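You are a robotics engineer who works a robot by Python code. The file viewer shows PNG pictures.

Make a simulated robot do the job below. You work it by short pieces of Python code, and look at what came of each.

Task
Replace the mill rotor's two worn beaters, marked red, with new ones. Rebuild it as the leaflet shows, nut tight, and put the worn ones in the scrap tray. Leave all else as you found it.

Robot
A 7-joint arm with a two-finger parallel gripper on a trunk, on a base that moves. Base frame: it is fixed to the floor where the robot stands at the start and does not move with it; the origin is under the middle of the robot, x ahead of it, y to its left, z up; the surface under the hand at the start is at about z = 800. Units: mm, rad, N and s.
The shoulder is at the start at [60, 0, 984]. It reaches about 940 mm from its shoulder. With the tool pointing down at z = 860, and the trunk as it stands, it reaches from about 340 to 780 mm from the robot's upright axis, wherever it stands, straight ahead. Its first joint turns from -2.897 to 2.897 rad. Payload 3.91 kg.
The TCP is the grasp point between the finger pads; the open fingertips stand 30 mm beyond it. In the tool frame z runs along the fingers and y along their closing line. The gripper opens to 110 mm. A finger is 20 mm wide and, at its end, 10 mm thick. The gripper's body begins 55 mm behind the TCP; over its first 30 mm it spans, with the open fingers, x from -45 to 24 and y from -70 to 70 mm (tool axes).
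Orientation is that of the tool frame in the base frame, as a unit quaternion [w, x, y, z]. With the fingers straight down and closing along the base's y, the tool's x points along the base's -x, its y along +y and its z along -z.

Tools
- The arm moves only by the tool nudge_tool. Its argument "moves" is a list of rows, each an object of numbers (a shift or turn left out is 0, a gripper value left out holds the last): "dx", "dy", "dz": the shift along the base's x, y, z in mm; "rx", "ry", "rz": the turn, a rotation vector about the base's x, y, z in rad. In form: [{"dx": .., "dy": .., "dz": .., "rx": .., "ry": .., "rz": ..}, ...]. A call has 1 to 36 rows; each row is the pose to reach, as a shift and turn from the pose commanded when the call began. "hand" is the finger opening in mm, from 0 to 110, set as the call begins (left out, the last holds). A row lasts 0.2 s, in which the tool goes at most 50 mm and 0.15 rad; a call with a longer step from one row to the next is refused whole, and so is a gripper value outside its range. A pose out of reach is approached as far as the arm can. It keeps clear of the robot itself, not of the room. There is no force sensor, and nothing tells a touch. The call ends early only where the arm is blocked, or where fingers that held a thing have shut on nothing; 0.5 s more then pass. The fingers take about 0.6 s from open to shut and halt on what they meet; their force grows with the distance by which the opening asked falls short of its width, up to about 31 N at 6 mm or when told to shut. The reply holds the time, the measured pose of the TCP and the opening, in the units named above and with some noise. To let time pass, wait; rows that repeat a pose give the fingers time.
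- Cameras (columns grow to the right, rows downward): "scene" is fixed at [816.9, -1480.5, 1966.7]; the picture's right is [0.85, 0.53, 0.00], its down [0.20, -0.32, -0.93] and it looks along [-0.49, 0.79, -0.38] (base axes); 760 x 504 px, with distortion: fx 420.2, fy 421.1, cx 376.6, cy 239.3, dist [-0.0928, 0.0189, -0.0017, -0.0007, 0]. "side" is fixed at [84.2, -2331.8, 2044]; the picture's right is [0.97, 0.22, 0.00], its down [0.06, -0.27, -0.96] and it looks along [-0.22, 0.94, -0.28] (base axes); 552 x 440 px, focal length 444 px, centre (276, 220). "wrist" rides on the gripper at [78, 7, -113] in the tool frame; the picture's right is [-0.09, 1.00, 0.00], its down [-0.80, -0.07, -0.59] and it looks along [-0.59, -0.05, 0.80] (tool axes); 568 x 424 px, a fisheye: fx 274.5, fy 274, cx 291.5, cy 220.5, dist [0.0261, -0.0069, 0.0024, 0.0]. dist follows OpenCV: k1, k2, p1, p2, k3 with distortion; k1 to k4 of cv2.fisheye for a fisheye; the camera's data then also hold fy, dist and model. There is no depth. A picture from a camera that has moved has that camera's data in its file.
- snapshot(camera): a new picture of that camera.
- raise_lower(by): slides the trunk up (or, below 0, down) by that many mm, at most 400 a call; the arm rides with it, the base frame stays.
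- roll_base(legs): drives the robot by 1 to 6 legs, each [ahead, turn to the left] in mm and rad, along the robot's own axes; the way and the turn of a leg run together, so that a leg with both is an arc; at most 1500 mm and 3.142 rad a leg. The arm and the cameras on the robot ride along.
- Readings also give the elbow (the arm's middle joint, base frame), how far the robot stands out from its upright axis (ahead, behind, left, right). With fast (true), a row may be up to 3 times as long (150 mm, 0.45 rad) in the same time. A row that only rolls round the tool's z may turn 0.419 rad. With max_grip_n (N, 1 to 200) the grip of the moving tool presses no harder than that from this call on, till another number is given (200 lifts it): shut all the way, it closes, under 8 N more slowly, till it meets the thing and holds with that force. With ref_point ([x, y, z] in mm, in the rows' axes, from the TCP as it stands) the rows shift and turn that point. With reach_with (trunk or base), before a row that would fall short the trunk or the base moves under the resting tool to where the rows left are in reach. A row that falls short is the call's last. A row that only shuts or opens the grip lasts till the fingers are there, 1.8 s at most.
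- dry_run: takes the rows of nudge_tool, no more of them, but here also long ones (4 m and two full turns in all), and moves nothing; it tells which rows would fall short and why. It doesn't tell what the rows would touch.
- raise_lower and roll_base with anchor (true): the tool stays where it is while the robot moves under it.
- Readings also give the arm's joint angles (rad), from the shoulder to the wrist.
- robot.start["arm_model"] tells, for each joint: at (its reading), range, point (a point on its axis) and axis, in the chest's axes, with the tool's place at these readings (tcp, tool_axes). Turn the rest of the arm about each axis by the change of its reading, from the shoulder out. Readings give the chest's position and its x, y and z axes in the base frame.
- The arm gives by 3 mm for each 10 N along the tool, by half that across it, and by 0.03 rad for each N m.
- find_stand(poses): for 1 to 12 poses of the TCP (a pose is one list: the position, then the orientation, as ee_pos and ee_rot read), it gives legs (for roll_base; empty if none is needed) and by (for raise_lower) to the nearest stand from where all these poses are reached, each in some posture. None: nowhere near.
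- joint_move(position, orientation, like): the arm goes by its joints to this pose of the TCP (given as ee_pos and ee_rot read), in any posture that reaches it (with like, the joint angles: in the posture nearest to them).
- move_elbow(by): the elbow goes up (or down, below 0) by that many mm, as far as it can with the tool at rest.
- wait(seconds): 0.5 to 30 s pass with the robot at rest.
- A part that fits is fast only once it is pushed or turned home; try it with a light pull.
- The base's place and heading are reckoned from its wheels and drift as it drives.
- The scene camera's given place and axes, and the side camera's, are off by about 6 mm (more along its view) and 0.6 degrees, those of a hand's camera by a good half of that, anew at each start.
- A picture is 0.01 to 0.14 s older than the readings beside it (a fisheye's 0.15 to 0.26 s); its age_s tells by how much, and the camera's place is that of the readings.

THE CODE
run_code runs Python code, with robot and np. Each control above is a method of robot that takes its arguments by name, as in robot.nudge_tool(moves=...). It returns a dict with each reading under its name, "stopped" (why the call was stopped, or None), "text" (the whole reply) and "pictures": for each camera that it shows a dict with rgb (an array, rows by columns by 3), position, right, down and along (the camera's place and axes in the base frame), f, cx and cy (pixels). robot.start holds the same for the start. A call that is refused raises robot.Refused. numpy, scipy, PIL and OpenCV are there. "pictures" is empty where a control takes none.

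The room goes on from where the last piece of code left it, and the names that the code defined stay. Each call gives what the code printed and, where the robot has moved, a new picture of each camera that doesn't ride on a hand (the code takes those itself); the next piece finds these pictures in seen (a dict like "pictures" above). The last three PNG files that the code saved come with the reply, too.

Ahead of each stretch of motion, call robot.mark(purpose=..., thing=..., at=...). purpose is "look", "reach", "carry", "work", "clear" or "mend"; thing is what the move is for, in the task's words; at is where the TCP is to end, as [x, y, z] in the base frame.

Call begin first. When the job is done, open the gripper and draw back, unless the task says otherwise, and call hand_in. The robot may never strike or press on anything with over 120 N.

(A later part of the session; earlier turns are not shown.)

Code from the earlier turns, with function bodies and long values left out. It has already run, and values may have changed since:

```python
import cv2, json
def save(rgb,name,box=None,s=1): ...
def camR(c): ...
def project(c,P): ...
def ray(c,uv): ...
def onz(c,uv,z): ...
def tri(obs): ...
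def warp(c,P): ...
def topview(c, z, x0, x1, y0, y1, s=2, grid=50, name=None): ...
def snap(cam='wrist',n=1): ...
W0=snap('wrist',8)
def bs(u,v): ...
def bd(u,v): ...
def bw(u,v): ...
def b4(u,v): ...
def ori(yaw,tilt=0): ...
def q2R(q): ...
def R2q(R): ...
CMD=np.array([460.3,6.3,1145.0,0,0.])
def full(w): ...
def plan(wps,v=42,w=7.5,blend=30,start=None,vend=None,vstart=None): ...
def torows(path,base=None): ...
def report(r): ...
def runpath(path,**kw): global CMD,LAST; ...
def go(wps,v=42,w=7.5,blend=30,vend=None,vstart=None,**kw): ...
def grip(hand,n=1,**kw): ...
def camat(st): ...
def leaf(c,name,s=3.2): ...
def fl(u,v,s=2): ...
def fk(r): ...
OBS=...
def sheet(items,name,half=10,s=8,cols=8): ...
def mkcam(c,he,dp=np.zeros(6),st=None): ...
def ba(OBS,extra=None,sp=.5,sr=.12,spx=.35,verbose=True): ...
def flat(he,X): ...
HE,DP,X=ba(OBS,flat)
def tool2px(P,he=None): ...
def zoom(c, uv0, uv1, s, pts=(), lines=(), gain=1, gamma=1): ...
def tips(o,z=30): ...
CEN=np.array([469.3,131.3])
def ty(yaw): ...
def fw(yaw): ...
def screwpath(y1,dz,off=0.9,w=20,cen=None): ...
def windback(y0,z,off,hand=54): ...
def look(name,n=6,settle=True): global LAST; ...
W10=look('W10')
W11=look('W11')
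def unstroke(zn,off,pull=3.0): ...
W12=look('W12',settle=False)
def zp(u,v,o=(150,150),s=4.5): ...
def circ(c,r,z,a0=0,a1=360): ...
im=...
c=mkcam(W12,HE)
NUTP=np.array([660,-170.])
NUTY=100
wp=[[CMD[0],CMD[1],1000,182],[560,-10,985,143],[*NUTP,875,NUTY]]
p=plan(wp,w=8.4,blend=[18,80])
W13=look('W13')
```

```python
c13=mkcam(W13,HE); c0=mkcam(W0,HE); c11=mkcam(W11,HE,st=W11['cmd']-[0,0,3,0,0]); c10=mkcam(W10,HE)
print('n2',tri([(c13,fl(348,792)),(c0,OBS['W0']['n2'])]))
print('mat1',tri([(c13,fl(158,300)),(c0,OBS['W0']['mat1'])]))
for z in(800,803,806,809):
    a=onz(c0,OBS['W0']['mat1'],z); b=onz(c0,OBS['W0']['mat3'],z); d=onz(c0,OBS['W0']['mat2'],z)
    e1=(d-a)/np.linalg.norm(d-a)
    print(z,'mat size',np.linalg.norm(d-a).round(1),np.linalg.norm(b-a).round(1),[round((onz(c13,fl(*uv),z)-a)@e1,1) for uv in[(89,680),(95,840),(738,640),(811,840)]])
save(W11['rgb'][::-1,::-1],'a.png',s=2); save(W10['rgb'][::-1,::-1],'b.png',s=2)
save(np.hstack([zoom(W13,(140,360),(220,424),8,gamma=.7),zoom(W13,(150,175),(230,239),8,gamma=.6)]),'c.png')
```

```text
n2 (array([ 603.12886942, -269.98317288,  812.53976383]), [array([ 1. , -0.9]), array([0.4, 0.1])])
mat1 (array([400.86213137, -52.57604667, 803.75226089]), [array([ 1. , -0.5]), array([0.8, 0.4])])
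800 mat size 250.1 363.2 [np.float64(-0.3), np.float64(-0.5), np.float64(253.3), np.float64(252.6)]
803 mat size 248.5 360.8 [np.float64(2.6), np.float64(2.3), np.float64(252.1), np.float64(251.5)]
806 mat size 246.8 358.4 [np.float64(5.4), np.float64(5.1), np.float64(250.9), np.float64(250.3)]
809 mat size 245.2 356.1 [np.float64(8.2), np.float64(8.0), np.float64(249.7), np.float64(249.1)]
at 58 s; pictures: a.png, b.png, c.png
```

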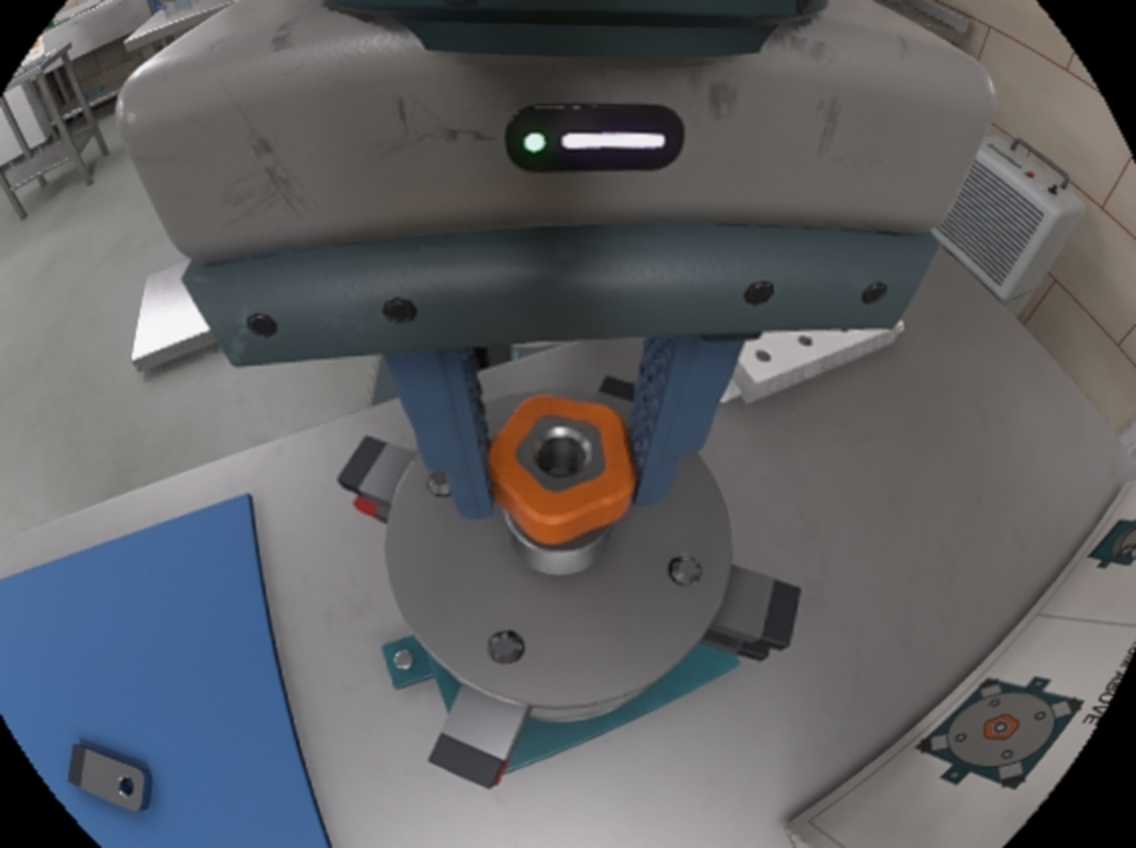

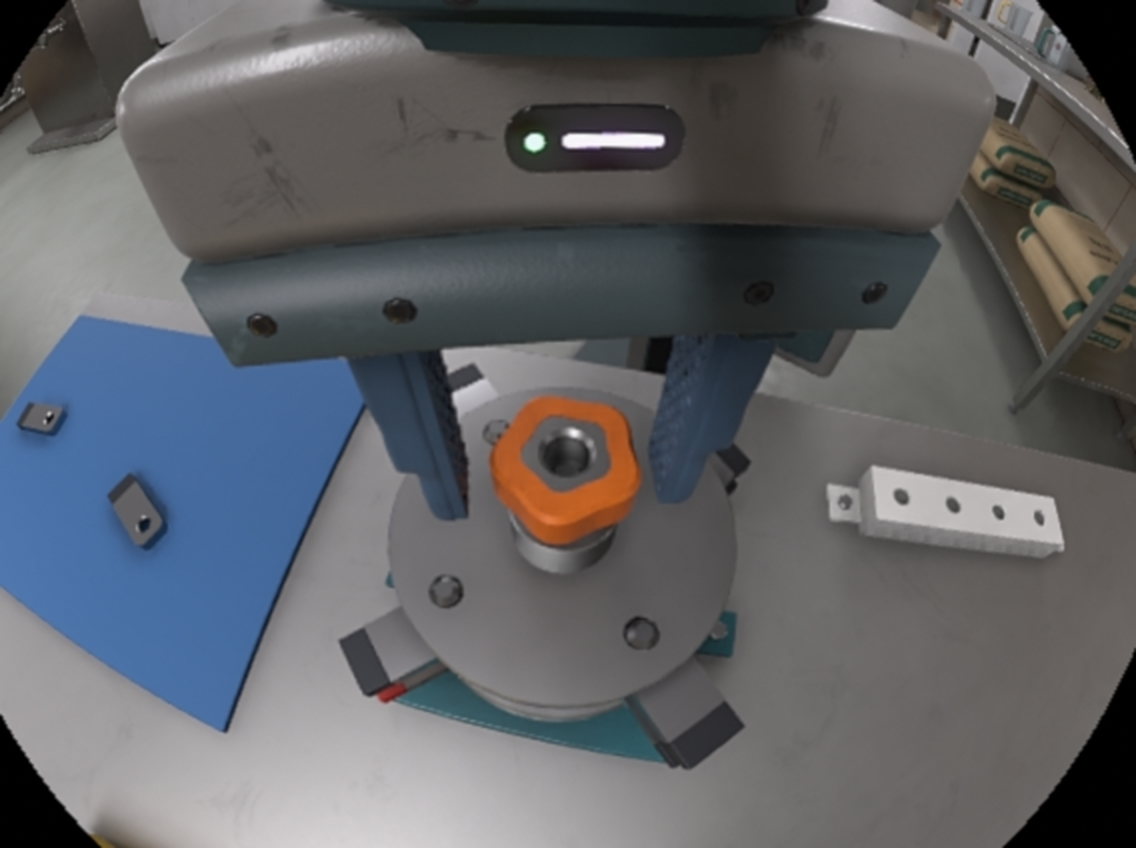

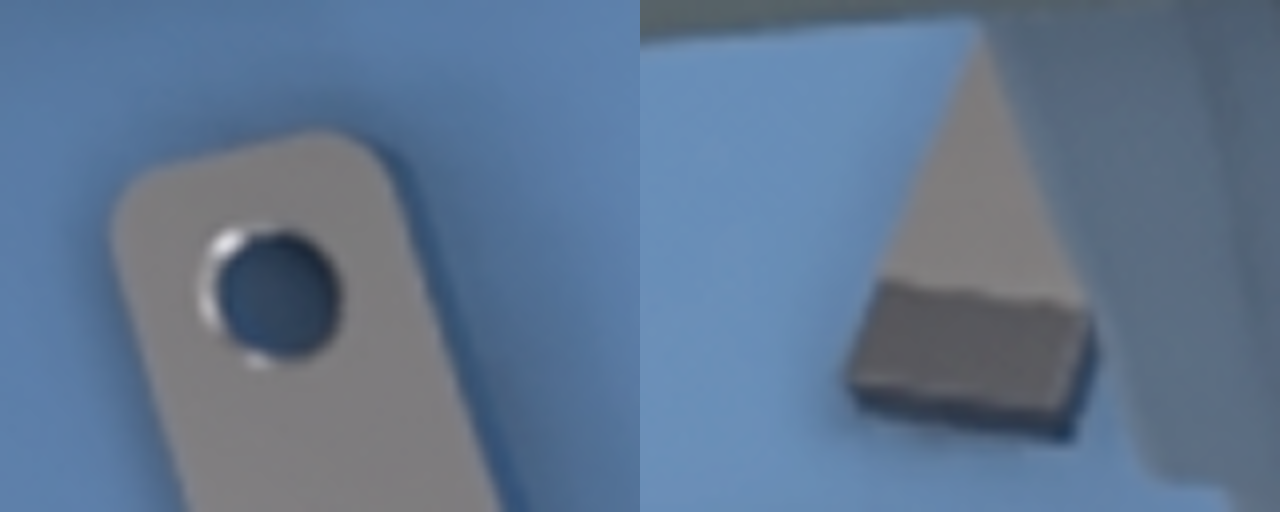

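```python
r=go([[*NUTP,834.5,NUTY]],v=18)
W14=look('W14',settle=False)
save(zoom(W14,(150,150),(420,400),4,gamma=.8),'a.png')
```

```text
t 58.8 stop None | cmd [ 660.  -170.   834.5  100.     0. ] | err [ 0.3 -0.9  6.7] rot err deg [-0.   -0.   -0.27] | open 39.0 | q [0.463, 0.874, 0.321, 1.297, -0.29, 1.012, -1.838] chest [-0.2, -1.1, 983.8]
W14 cam in cmd tool [  79.     6.6 -119.9] cam rot err [ 0.   -0.29 -0.2 ] fk-cmd [ 1.3 -2.9  7.6] [-0.09 -0.25 -0.25]
at 59 s; pictures: scene, side, a.png
```

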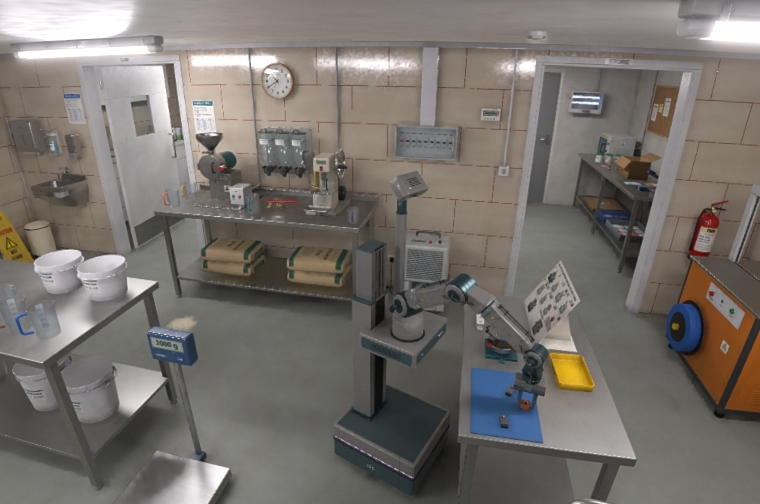

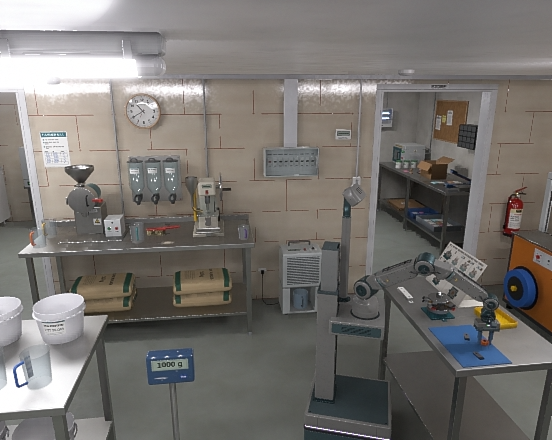

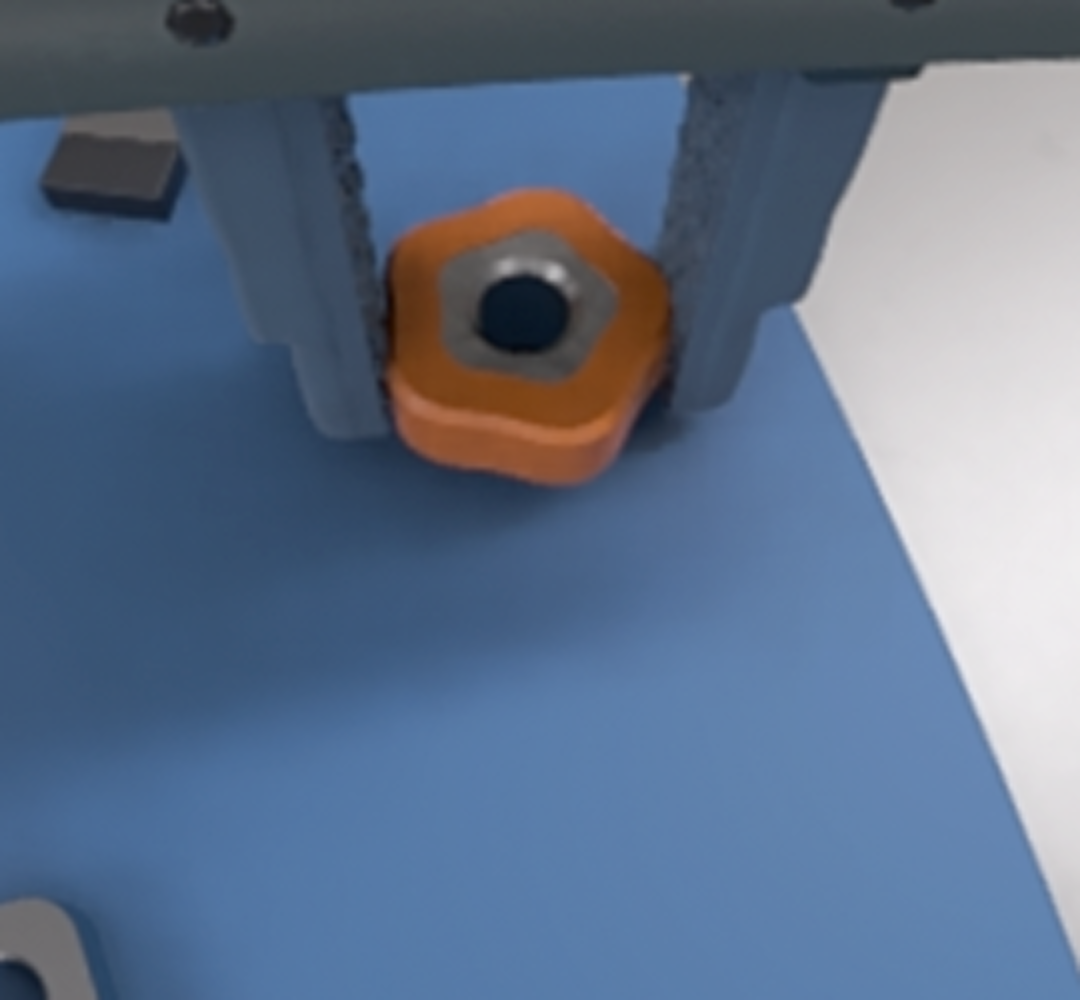

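```python
NUTZ=841.2
robot.mark(purpose='clear',thing='nut',at=[660,-170,842])
runpath([full([*NUTP,841.2,NUTY])]*2,hand=54)
robot.mark(purpose='reach',thing='rotor cover disc',at=[469.3,131.3,936])
r=go([[*NUTP,900,NUTY-6],[560,-10,1000,55],[*CEN,990,20]],w=8.4,blend=[35,80])
W15=look('W15')
save(W15['rgb'][::-1,::-1],'a.png',s=2)
c=mkcam(W15,HE)
save(zoom(W15,(170,180),(400,390),5.5,lines=[project(c,circ(CEN,62,903)),project(c,circ(CEN,17.5,903,110,290)),project(c,circ(CEN,17.5,925))]+[project(c,circ(X[k],5.8,903)) for k in 'ABCD'],gamma=1),'b.png')
```

```text
t 60.2 stop None | cmd [ 660.  -170.   841.2  100.     0. ] | err [ 0.2 -0.7 -0.2] rot err deg [-0.   -0.   -0.27] | open 54.0 | q [0.463, 0.873, 0.321, 1.302, -0.29, 1.012, -1.838] chest [-0.0, 0.4, 983.8]
t 63.1 stop None | cmd [469.3 131.3 990.   20.    0. ] | err [1.3 0.9 0.1] rot err deg [0.11 0.02 0.04] | open 54.0 | q [-0.094, 0.208, 0.244, 1.927, -0.058, 1.014, 0.012] chest [-0.1, 0.6, 983.8]
t 63.6 stop None | cmd [469.3 131.3 990.   20.    0. ] | err [ 1.2  0.5 -0.1] rot err deg [0.11 0.02 0.15] | open 54.0 | q [-0.094, 0.208, 0.244, 1.927, -0.058, 1.014, 0.012] chest [-0.2, 0.5, 983.8]
W15 cam in cmd tool [  78.1    7.3 -112.5] cam rot err [-0.02  0.05  0.18] fk-cmd [ 0.3 -0.2 -0. ] [0.03 0.05 0.14]
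at 64 s; pictures: scene, side, a.png, b.png
```

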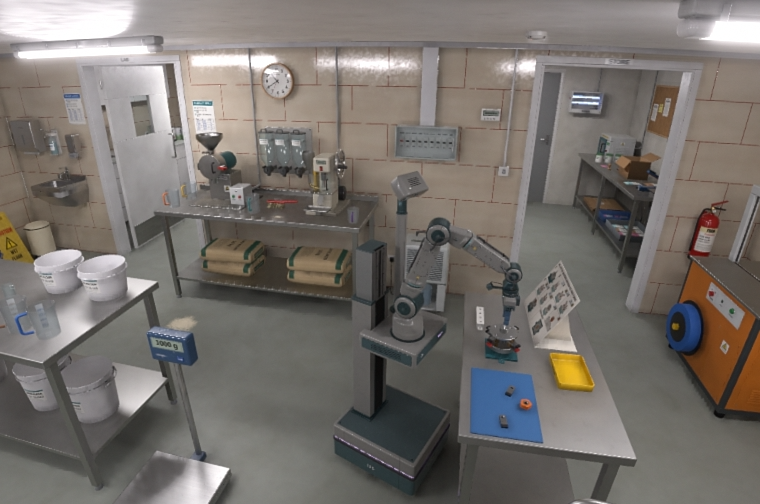

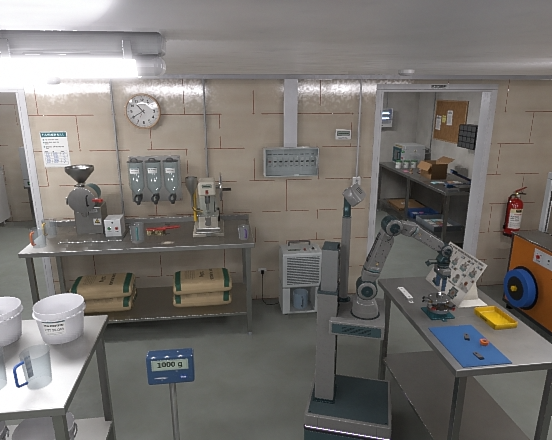

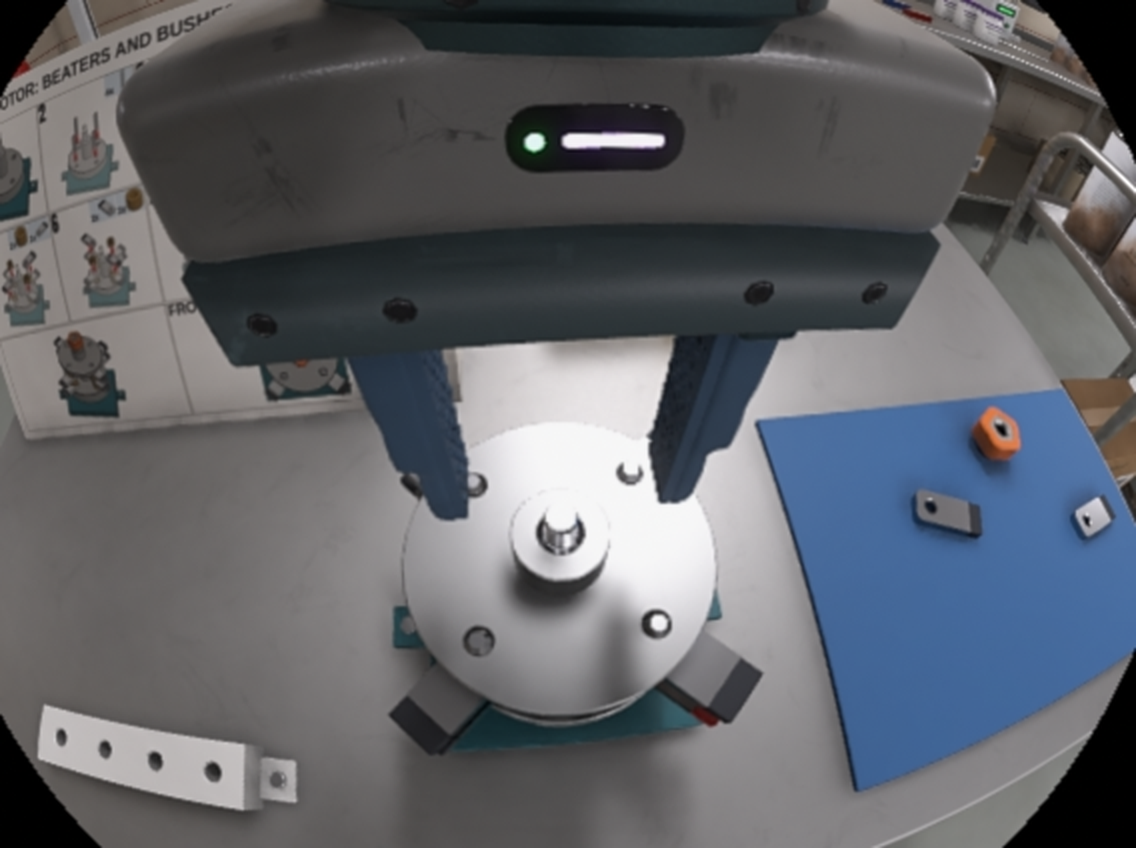

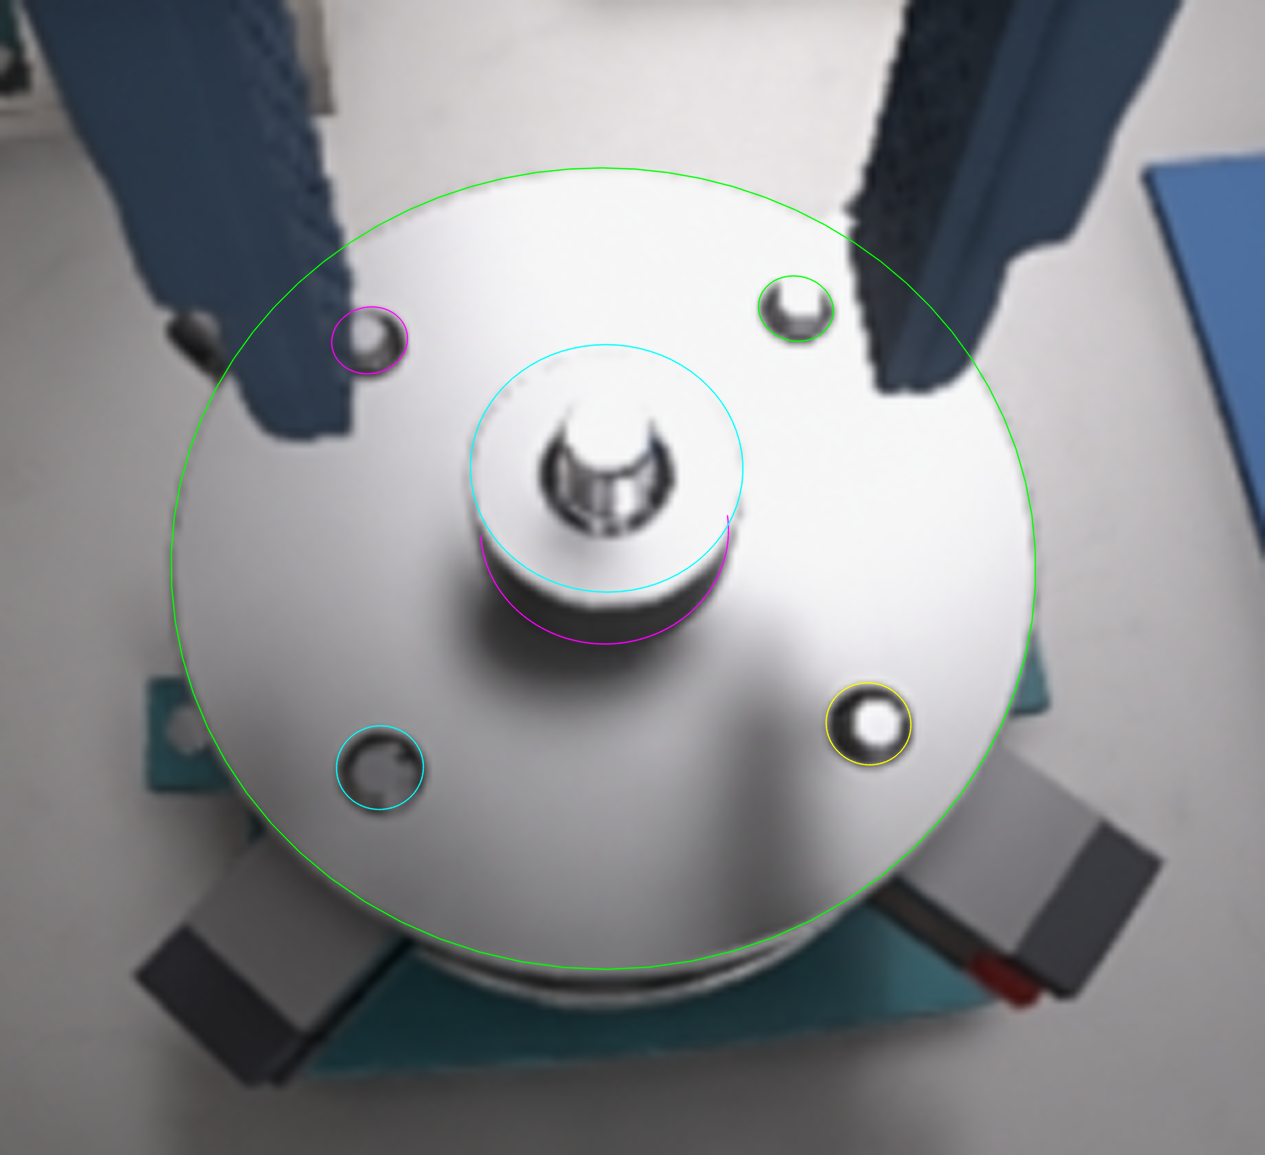

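```python
r=go([[*CEN,937,20]],v=22); grip(0)
W16=look('W16',settle=False)
robot.mark(purpose='carry',thing='rotor cover disc',at=[478,-98,844])
r=go([[*CEN,996,20]],v=18,vstart=.12,vend=.4)
W17=look('W17')
save(np.hstack([zoom(W16,(160,160),(410,400),2.8),zoom(W17,(160,160),(410,400),2.8)]),'a.png')
S=snap('scene',6); D=snap('side',6)
save(S['rgb'],'b.png',(472,300,532,370),13); save(D['rgb'],'c.png',(410,265,470,325),13)
```

```text
t 65.0 stop None | cmd [469.3 131.3 937.   20.    0. ] | err [-1.3 -0.2  0.9] rot err deg [0.11 0.02 0.15] | open 54.0 | q [-0.105, 0.278, 0.236, 2.002, -0.082, 0.871, 0.033] chest [-0.2, 0.5, 983.8]
t 65.9 stop None | cmd [469.3 131.3 937.   20.    0. ] | err [-1.3  0.   0.9] rot err deg [0.11 0.02 0.15] | open 35.9 | q [-0.105, 0.278, 0.236, 2.002, -0.082, 0.871, 0.031] chest [-0.3, 0.7, 983.8]
W16 cam in cmd tool [  79.     6.5 -113.2] cam rot err [-0.11  0.12  0.2 ] fk-cmd [-0.4  0.2  0.5] [0.06 0.04 0.3 ]
t 67.6 stop None | cmd [469.3 131.3 996.   20.    0. ] | err [ 1.7  0.  -0.6] rot err deg [0.11 0.02 0.15] | open 35.9 | q [-0.094, 0.199, 0.241, 1.92, -0.054, 1.03, 0.007] chest [0.3, 0.6, 983.8]
t 68.1 stop None | cmd [469.3 131.3 996.   20.    0. ] | err [ 1.9  0.4 -0.6] rot err deg [-0.02  0.11  0.15] | open 35.9 | q [-0.096, 0.201, 0.241, 1.918, -0.054, 1.03, 0.007] chest [0.2, 0.6, 983.8]
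W17 cam in cmd tool [  78.8    6.  -112.6] cam rot err [-0.15  0.01  0.17] fk-cmd [ 0.5 -0.1 -0.5] [0.05 0.11 0.23]
at 68 s; pictures: scene, side, a.png, b.png, c.png
```

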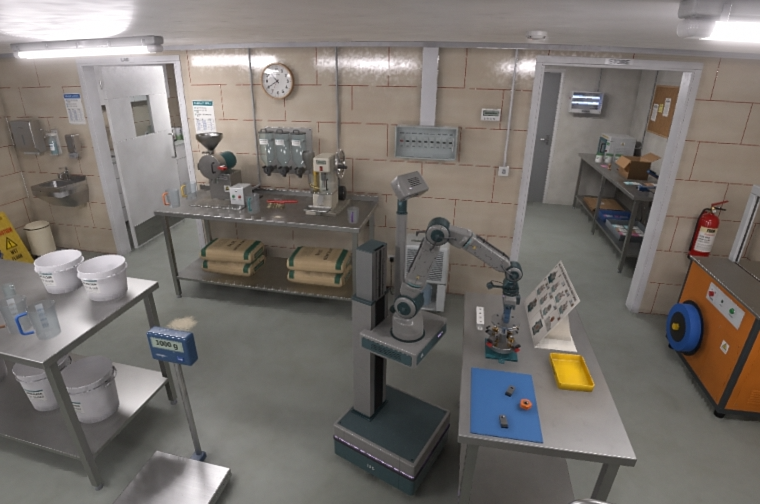

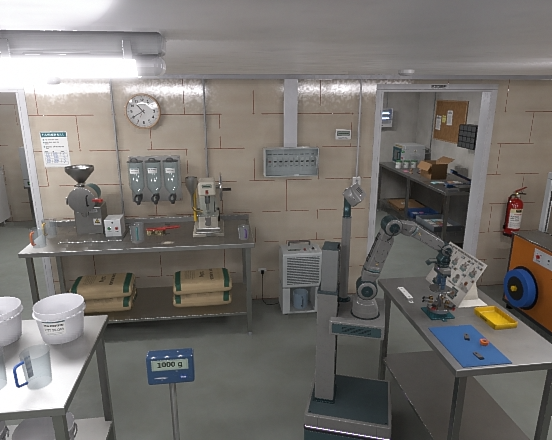

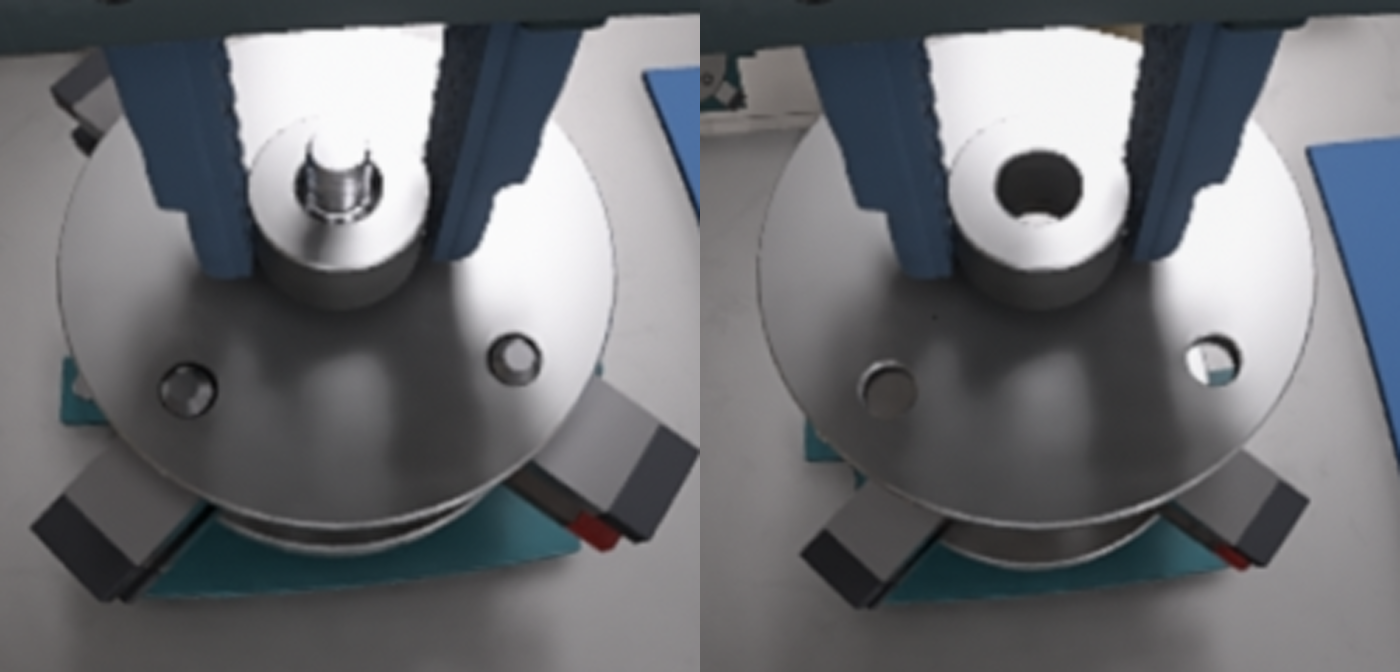

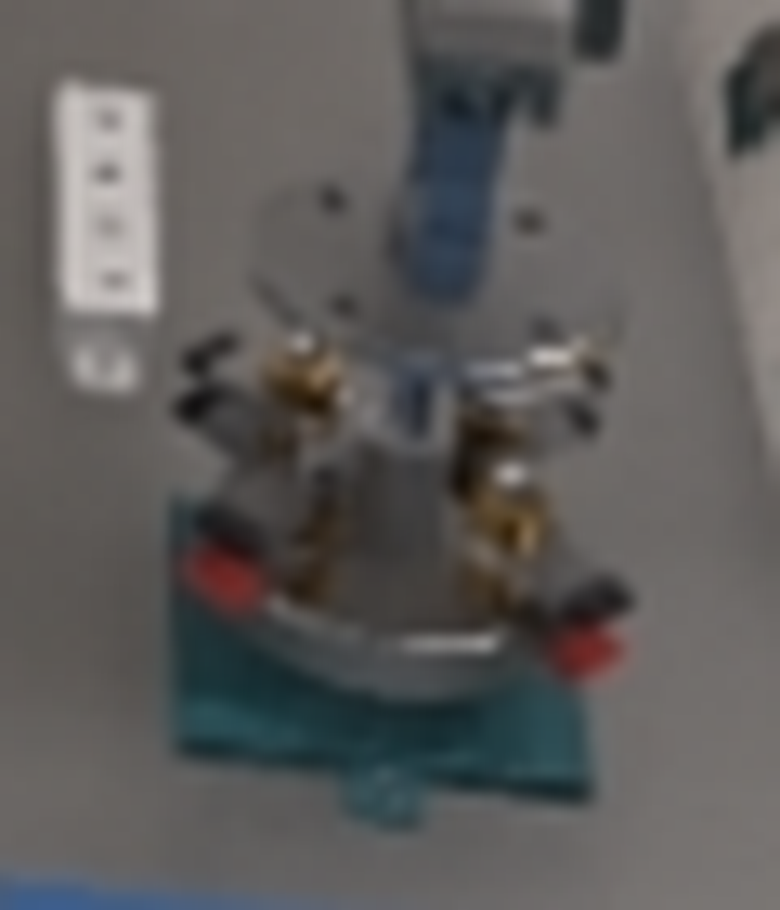

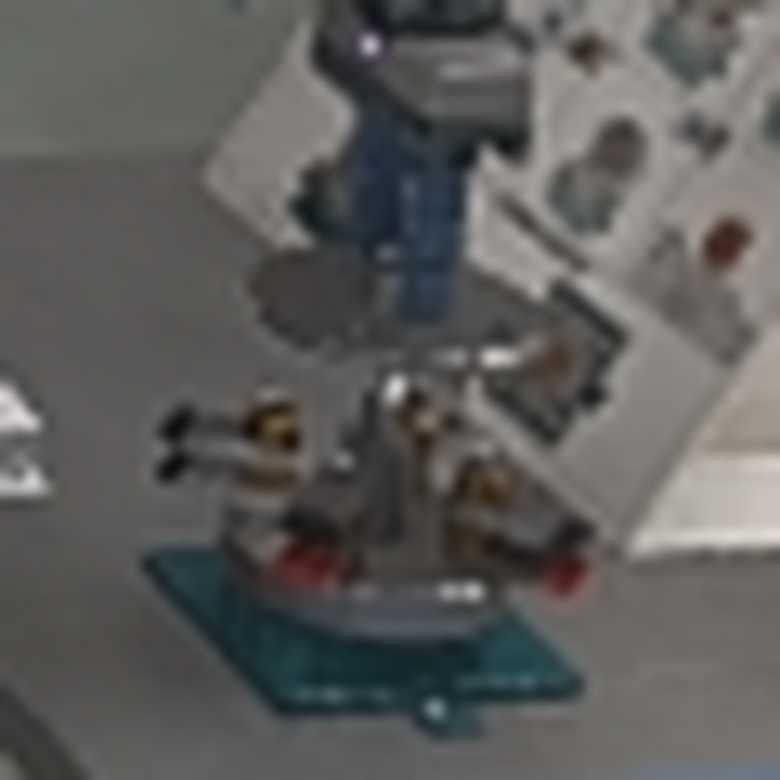

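```python
COVP=np.array([480,-98.])
r=go([[*COVP,1000,20],[*COVP,842.5,20]],blend=80,v=38,vend=.08)
W18=look('W18',settle=False)
save(W18['rgb'][::-1,::-1],'a.png',s=2)
```

```text
t 70.7 stop None | cmd [480.  -98.  842.5  20.    0. ] | err [-0.3 -0.8  4.2] rot err deg [0.   0.   0.15] | open 35.9 | q [0.255, 0.44, 0.03, 2.073, -0.021, 0.63, -0.562] chest [-0.5, 0.4, 984.1]
W18 cam in cmd tool [  77.9    5.5 -117.4] cam rot err [-0.1   0.11  0.23] fk-cmd [ 0.3 -0.1  3.7] [0.04 0.04 0.11]
at 71 s; pictures: scene, side, a.png
```

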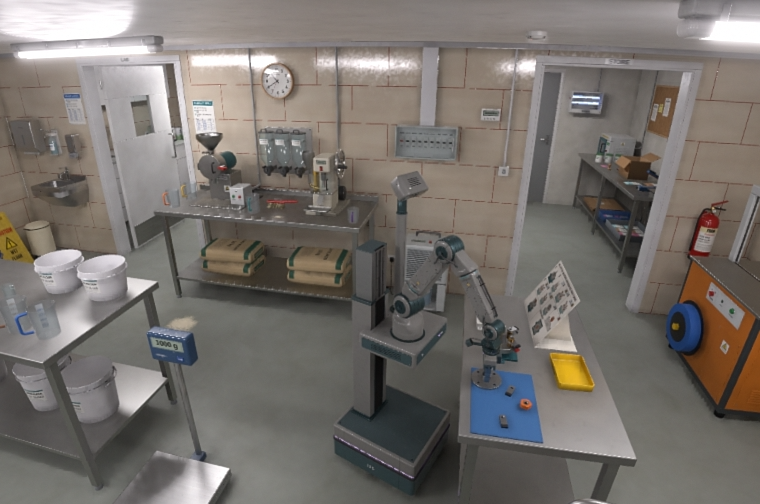

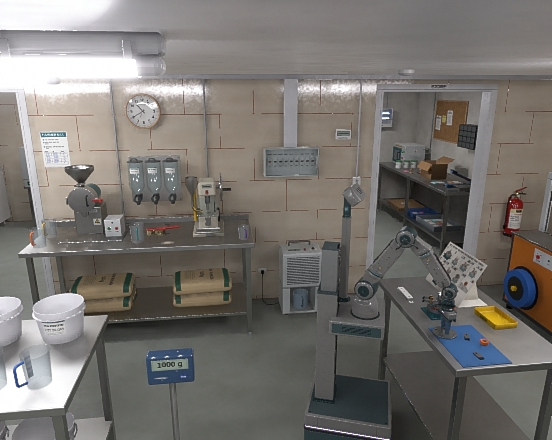

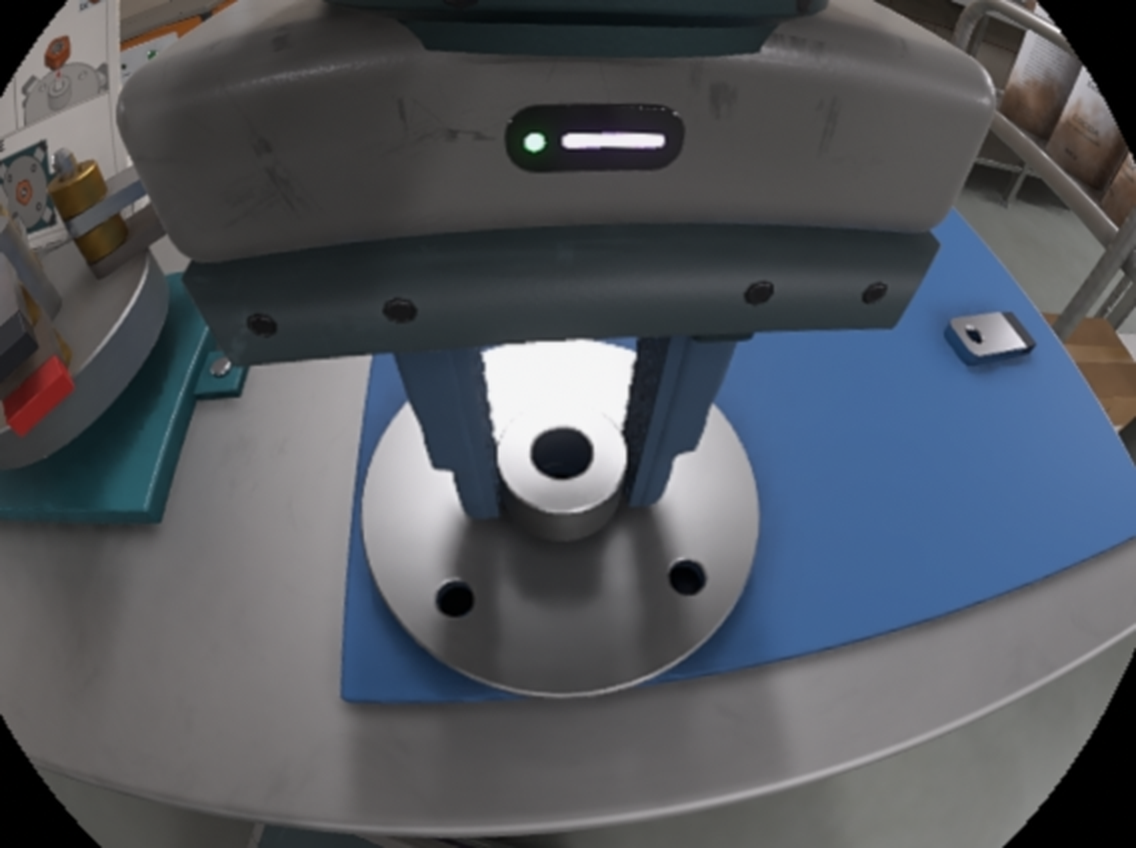

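```python
COVZ=846.5
robot.mark(purpose='clear',thing='rotor cover disc',at=[480,-98,846.5])
runpath([full([*COVP,COVZ,20])]*2,hand=48)
W19=look('W19',10,settle=False)
c=mkcam(W19,HE)
B=X['B'][:2]; A=X['A'][:2]
ls=[project(c,[[*B,z] for z in(840,903)])]
im=zoom(W19,(0,60),(130,270),6,pts=[project(c,[*B,z]) for z in range(840,911,10)],gamma=.7)
im2=zoom(W19,(10,65),(100,155),14,gamma=.7)
save(im,'a.png'); save(im2,'b.png')
```

```text
t 71.5 stop None | cmd [480.  -98.  846.5  20.    0. ] | err [ 0.1 -0.8  0. ] rot err deg [0.   0.   0.15] | open 48.0 | q [0.255, 0.436, 0.03, 2.073, -0.021, 0.632, -0.564] chest [-0.1, 0.4, 983.8]
W19 cam in cmd tool [  77.7    6.2 -113.4] cam rot err [-0.03  0.06  0.23] fk-cmd [ 0.8 -0.2  0.9] [ 0.01 -0.05  0.22]
at 72 s; pictures: scene, side, a.png, b.png
```

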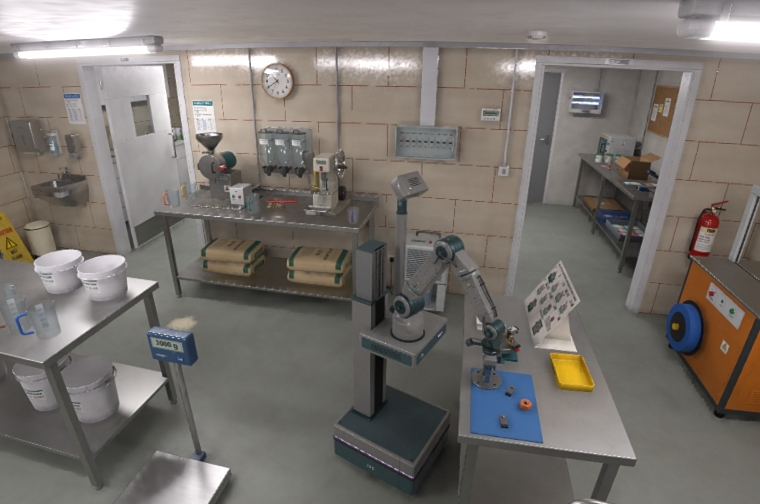

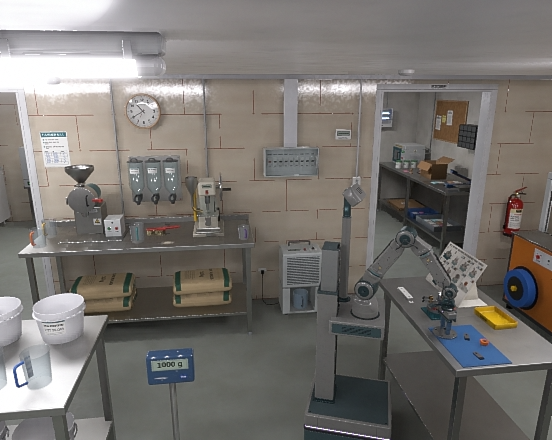

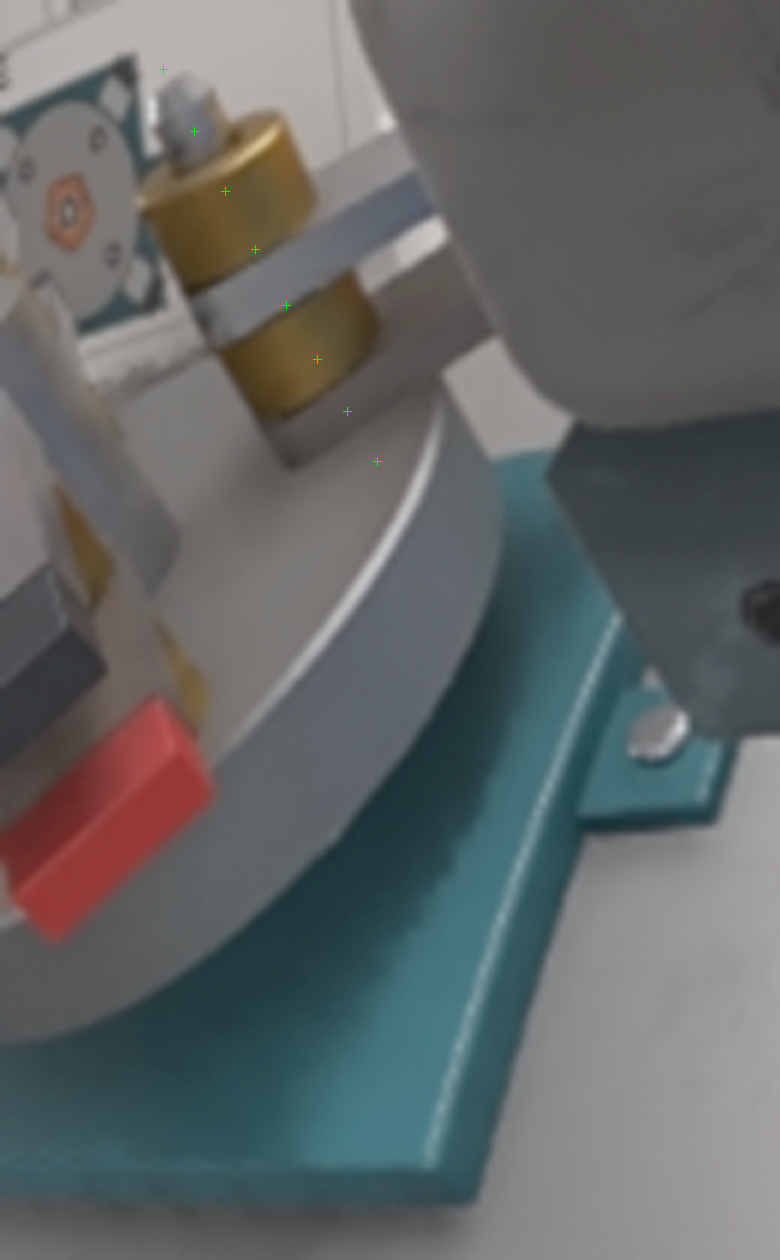

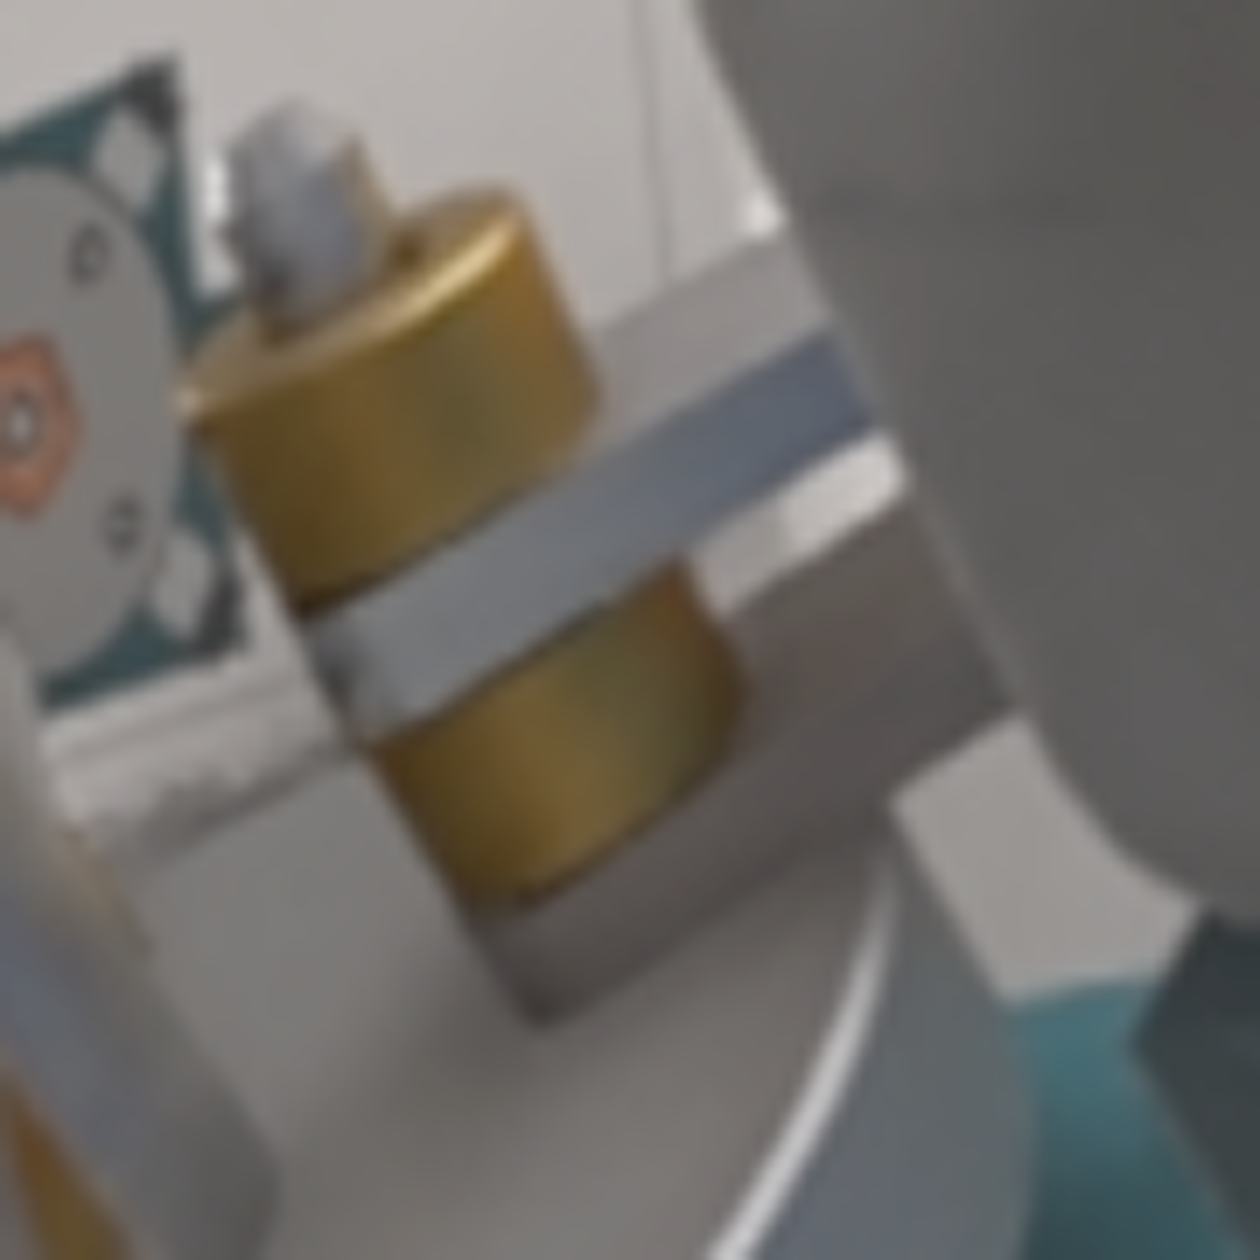

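```python
def sideview(c,p0,az,off,u0,u1,z0,z1,s=12,gamma=.7):
    us=u0+(np.arange(int((u1-u0)*s))+.5)/s; zs=z1-(np.arange(int((z1-z0)*s))+.5)/s
    U,Z=np.meshgrid(us,zs); o=np.array(p0)+off*ty(az); d=fw(az)
    im=warp(c,np.stack([o[0]+U*d[0],o[1]+U*d[1],Z],-1)); im=(255*(im/255.)**gamma).astype(np.uint8).copy()
    for z in range(int(np.ceil(z0/5)*5),z1,5):
        r=int((z1-z)*s); cv2.putText(im,str(z),(2,r-2),0,.4,(255,255,0),1)
        for x in range(0,im.shape[1],24): cv2.line(im,(x,r),(x+5,r),(0,255,0),1)
    for u in range(int(np.ceil(u0/10)*10),u1,10):
        k=int((u-u0)*s); cv2.putText(im,str(u),(k,12),0,.4,(255,255,0),1)
        for y in range(0,im.shape[0],24): cv2.line(im,(k,y),(k,y+5),(0,255,0),1)
    return im
save(np.hstack([sideview(c,B,-25,-12,-25,30,830,915),sideview(c,B,-25,0,-25,30,830,915)]),'a.png')
```

```text
at 72 s; pictures: a.png
```

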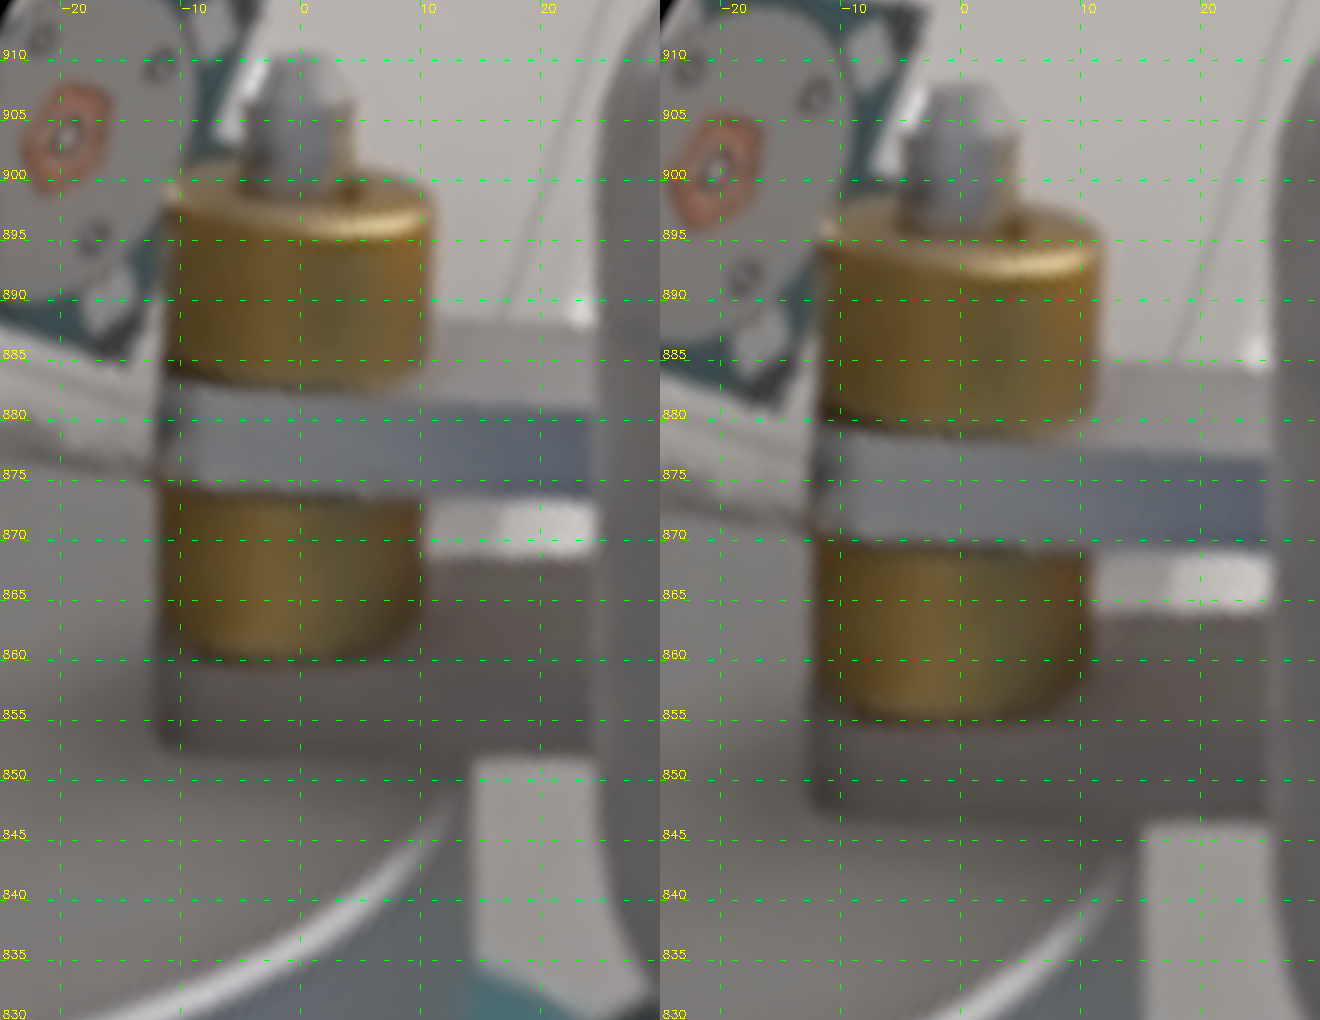

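```python
robot.mark(purpose='reach',thing='top bush on the far right pin',at=[511.3,111.9,914.5])
r=go([[*COVP,900,17],[495,-20,985,0],[*B,968,-25]],blend=[25,70],w=8.4)
W20=look('W20',10)
save(W20['rgb'][::-1,::-1],'a.png',s=2)
c=mkcam(W20,HE)
save(zoom(W20,(180,180),(390,400),5.5,lines=[project(c,circ(B,12,895.5))]+[project(c,circ(X[k],3,907)) for k in 'ABCD'],gamma=.8),'b.png')
```

```text
t 74.0 stop None | cmd [511.3 111.9 968.  -25.    0. ] | err [ 0.4 -0.4 -0.5] rot err deg [-0.2   0.16  0.18] | open 48.0 | q [-0.213, 0.312, 0.037, 1.841, -0.016, 0.993, 0.693] chest [-0.1, 0.5, 983.8]
t 74.5 stop None | cmd [511.3 111.9 968.  -25.    0. ] | err [ 0.2 -0.3 -0.3] rot err deg [-0.09  0.14  0.29] | open 48.0 | q [-0.213, 0.312, 0.037, 1.841, -0.016, 0.991, 0.689] chest [-0.2, 0.5, 983.8]
W20 cam in cmd tool [  79.1    7.5 -113.9] cam rot err [-0.28  0.15  0.2 ] fk-cmd [0.  0.4 0.1] [-0.14  0.09  0.24]
at 74 s; pictures: scene, side, a.png, b.png
```

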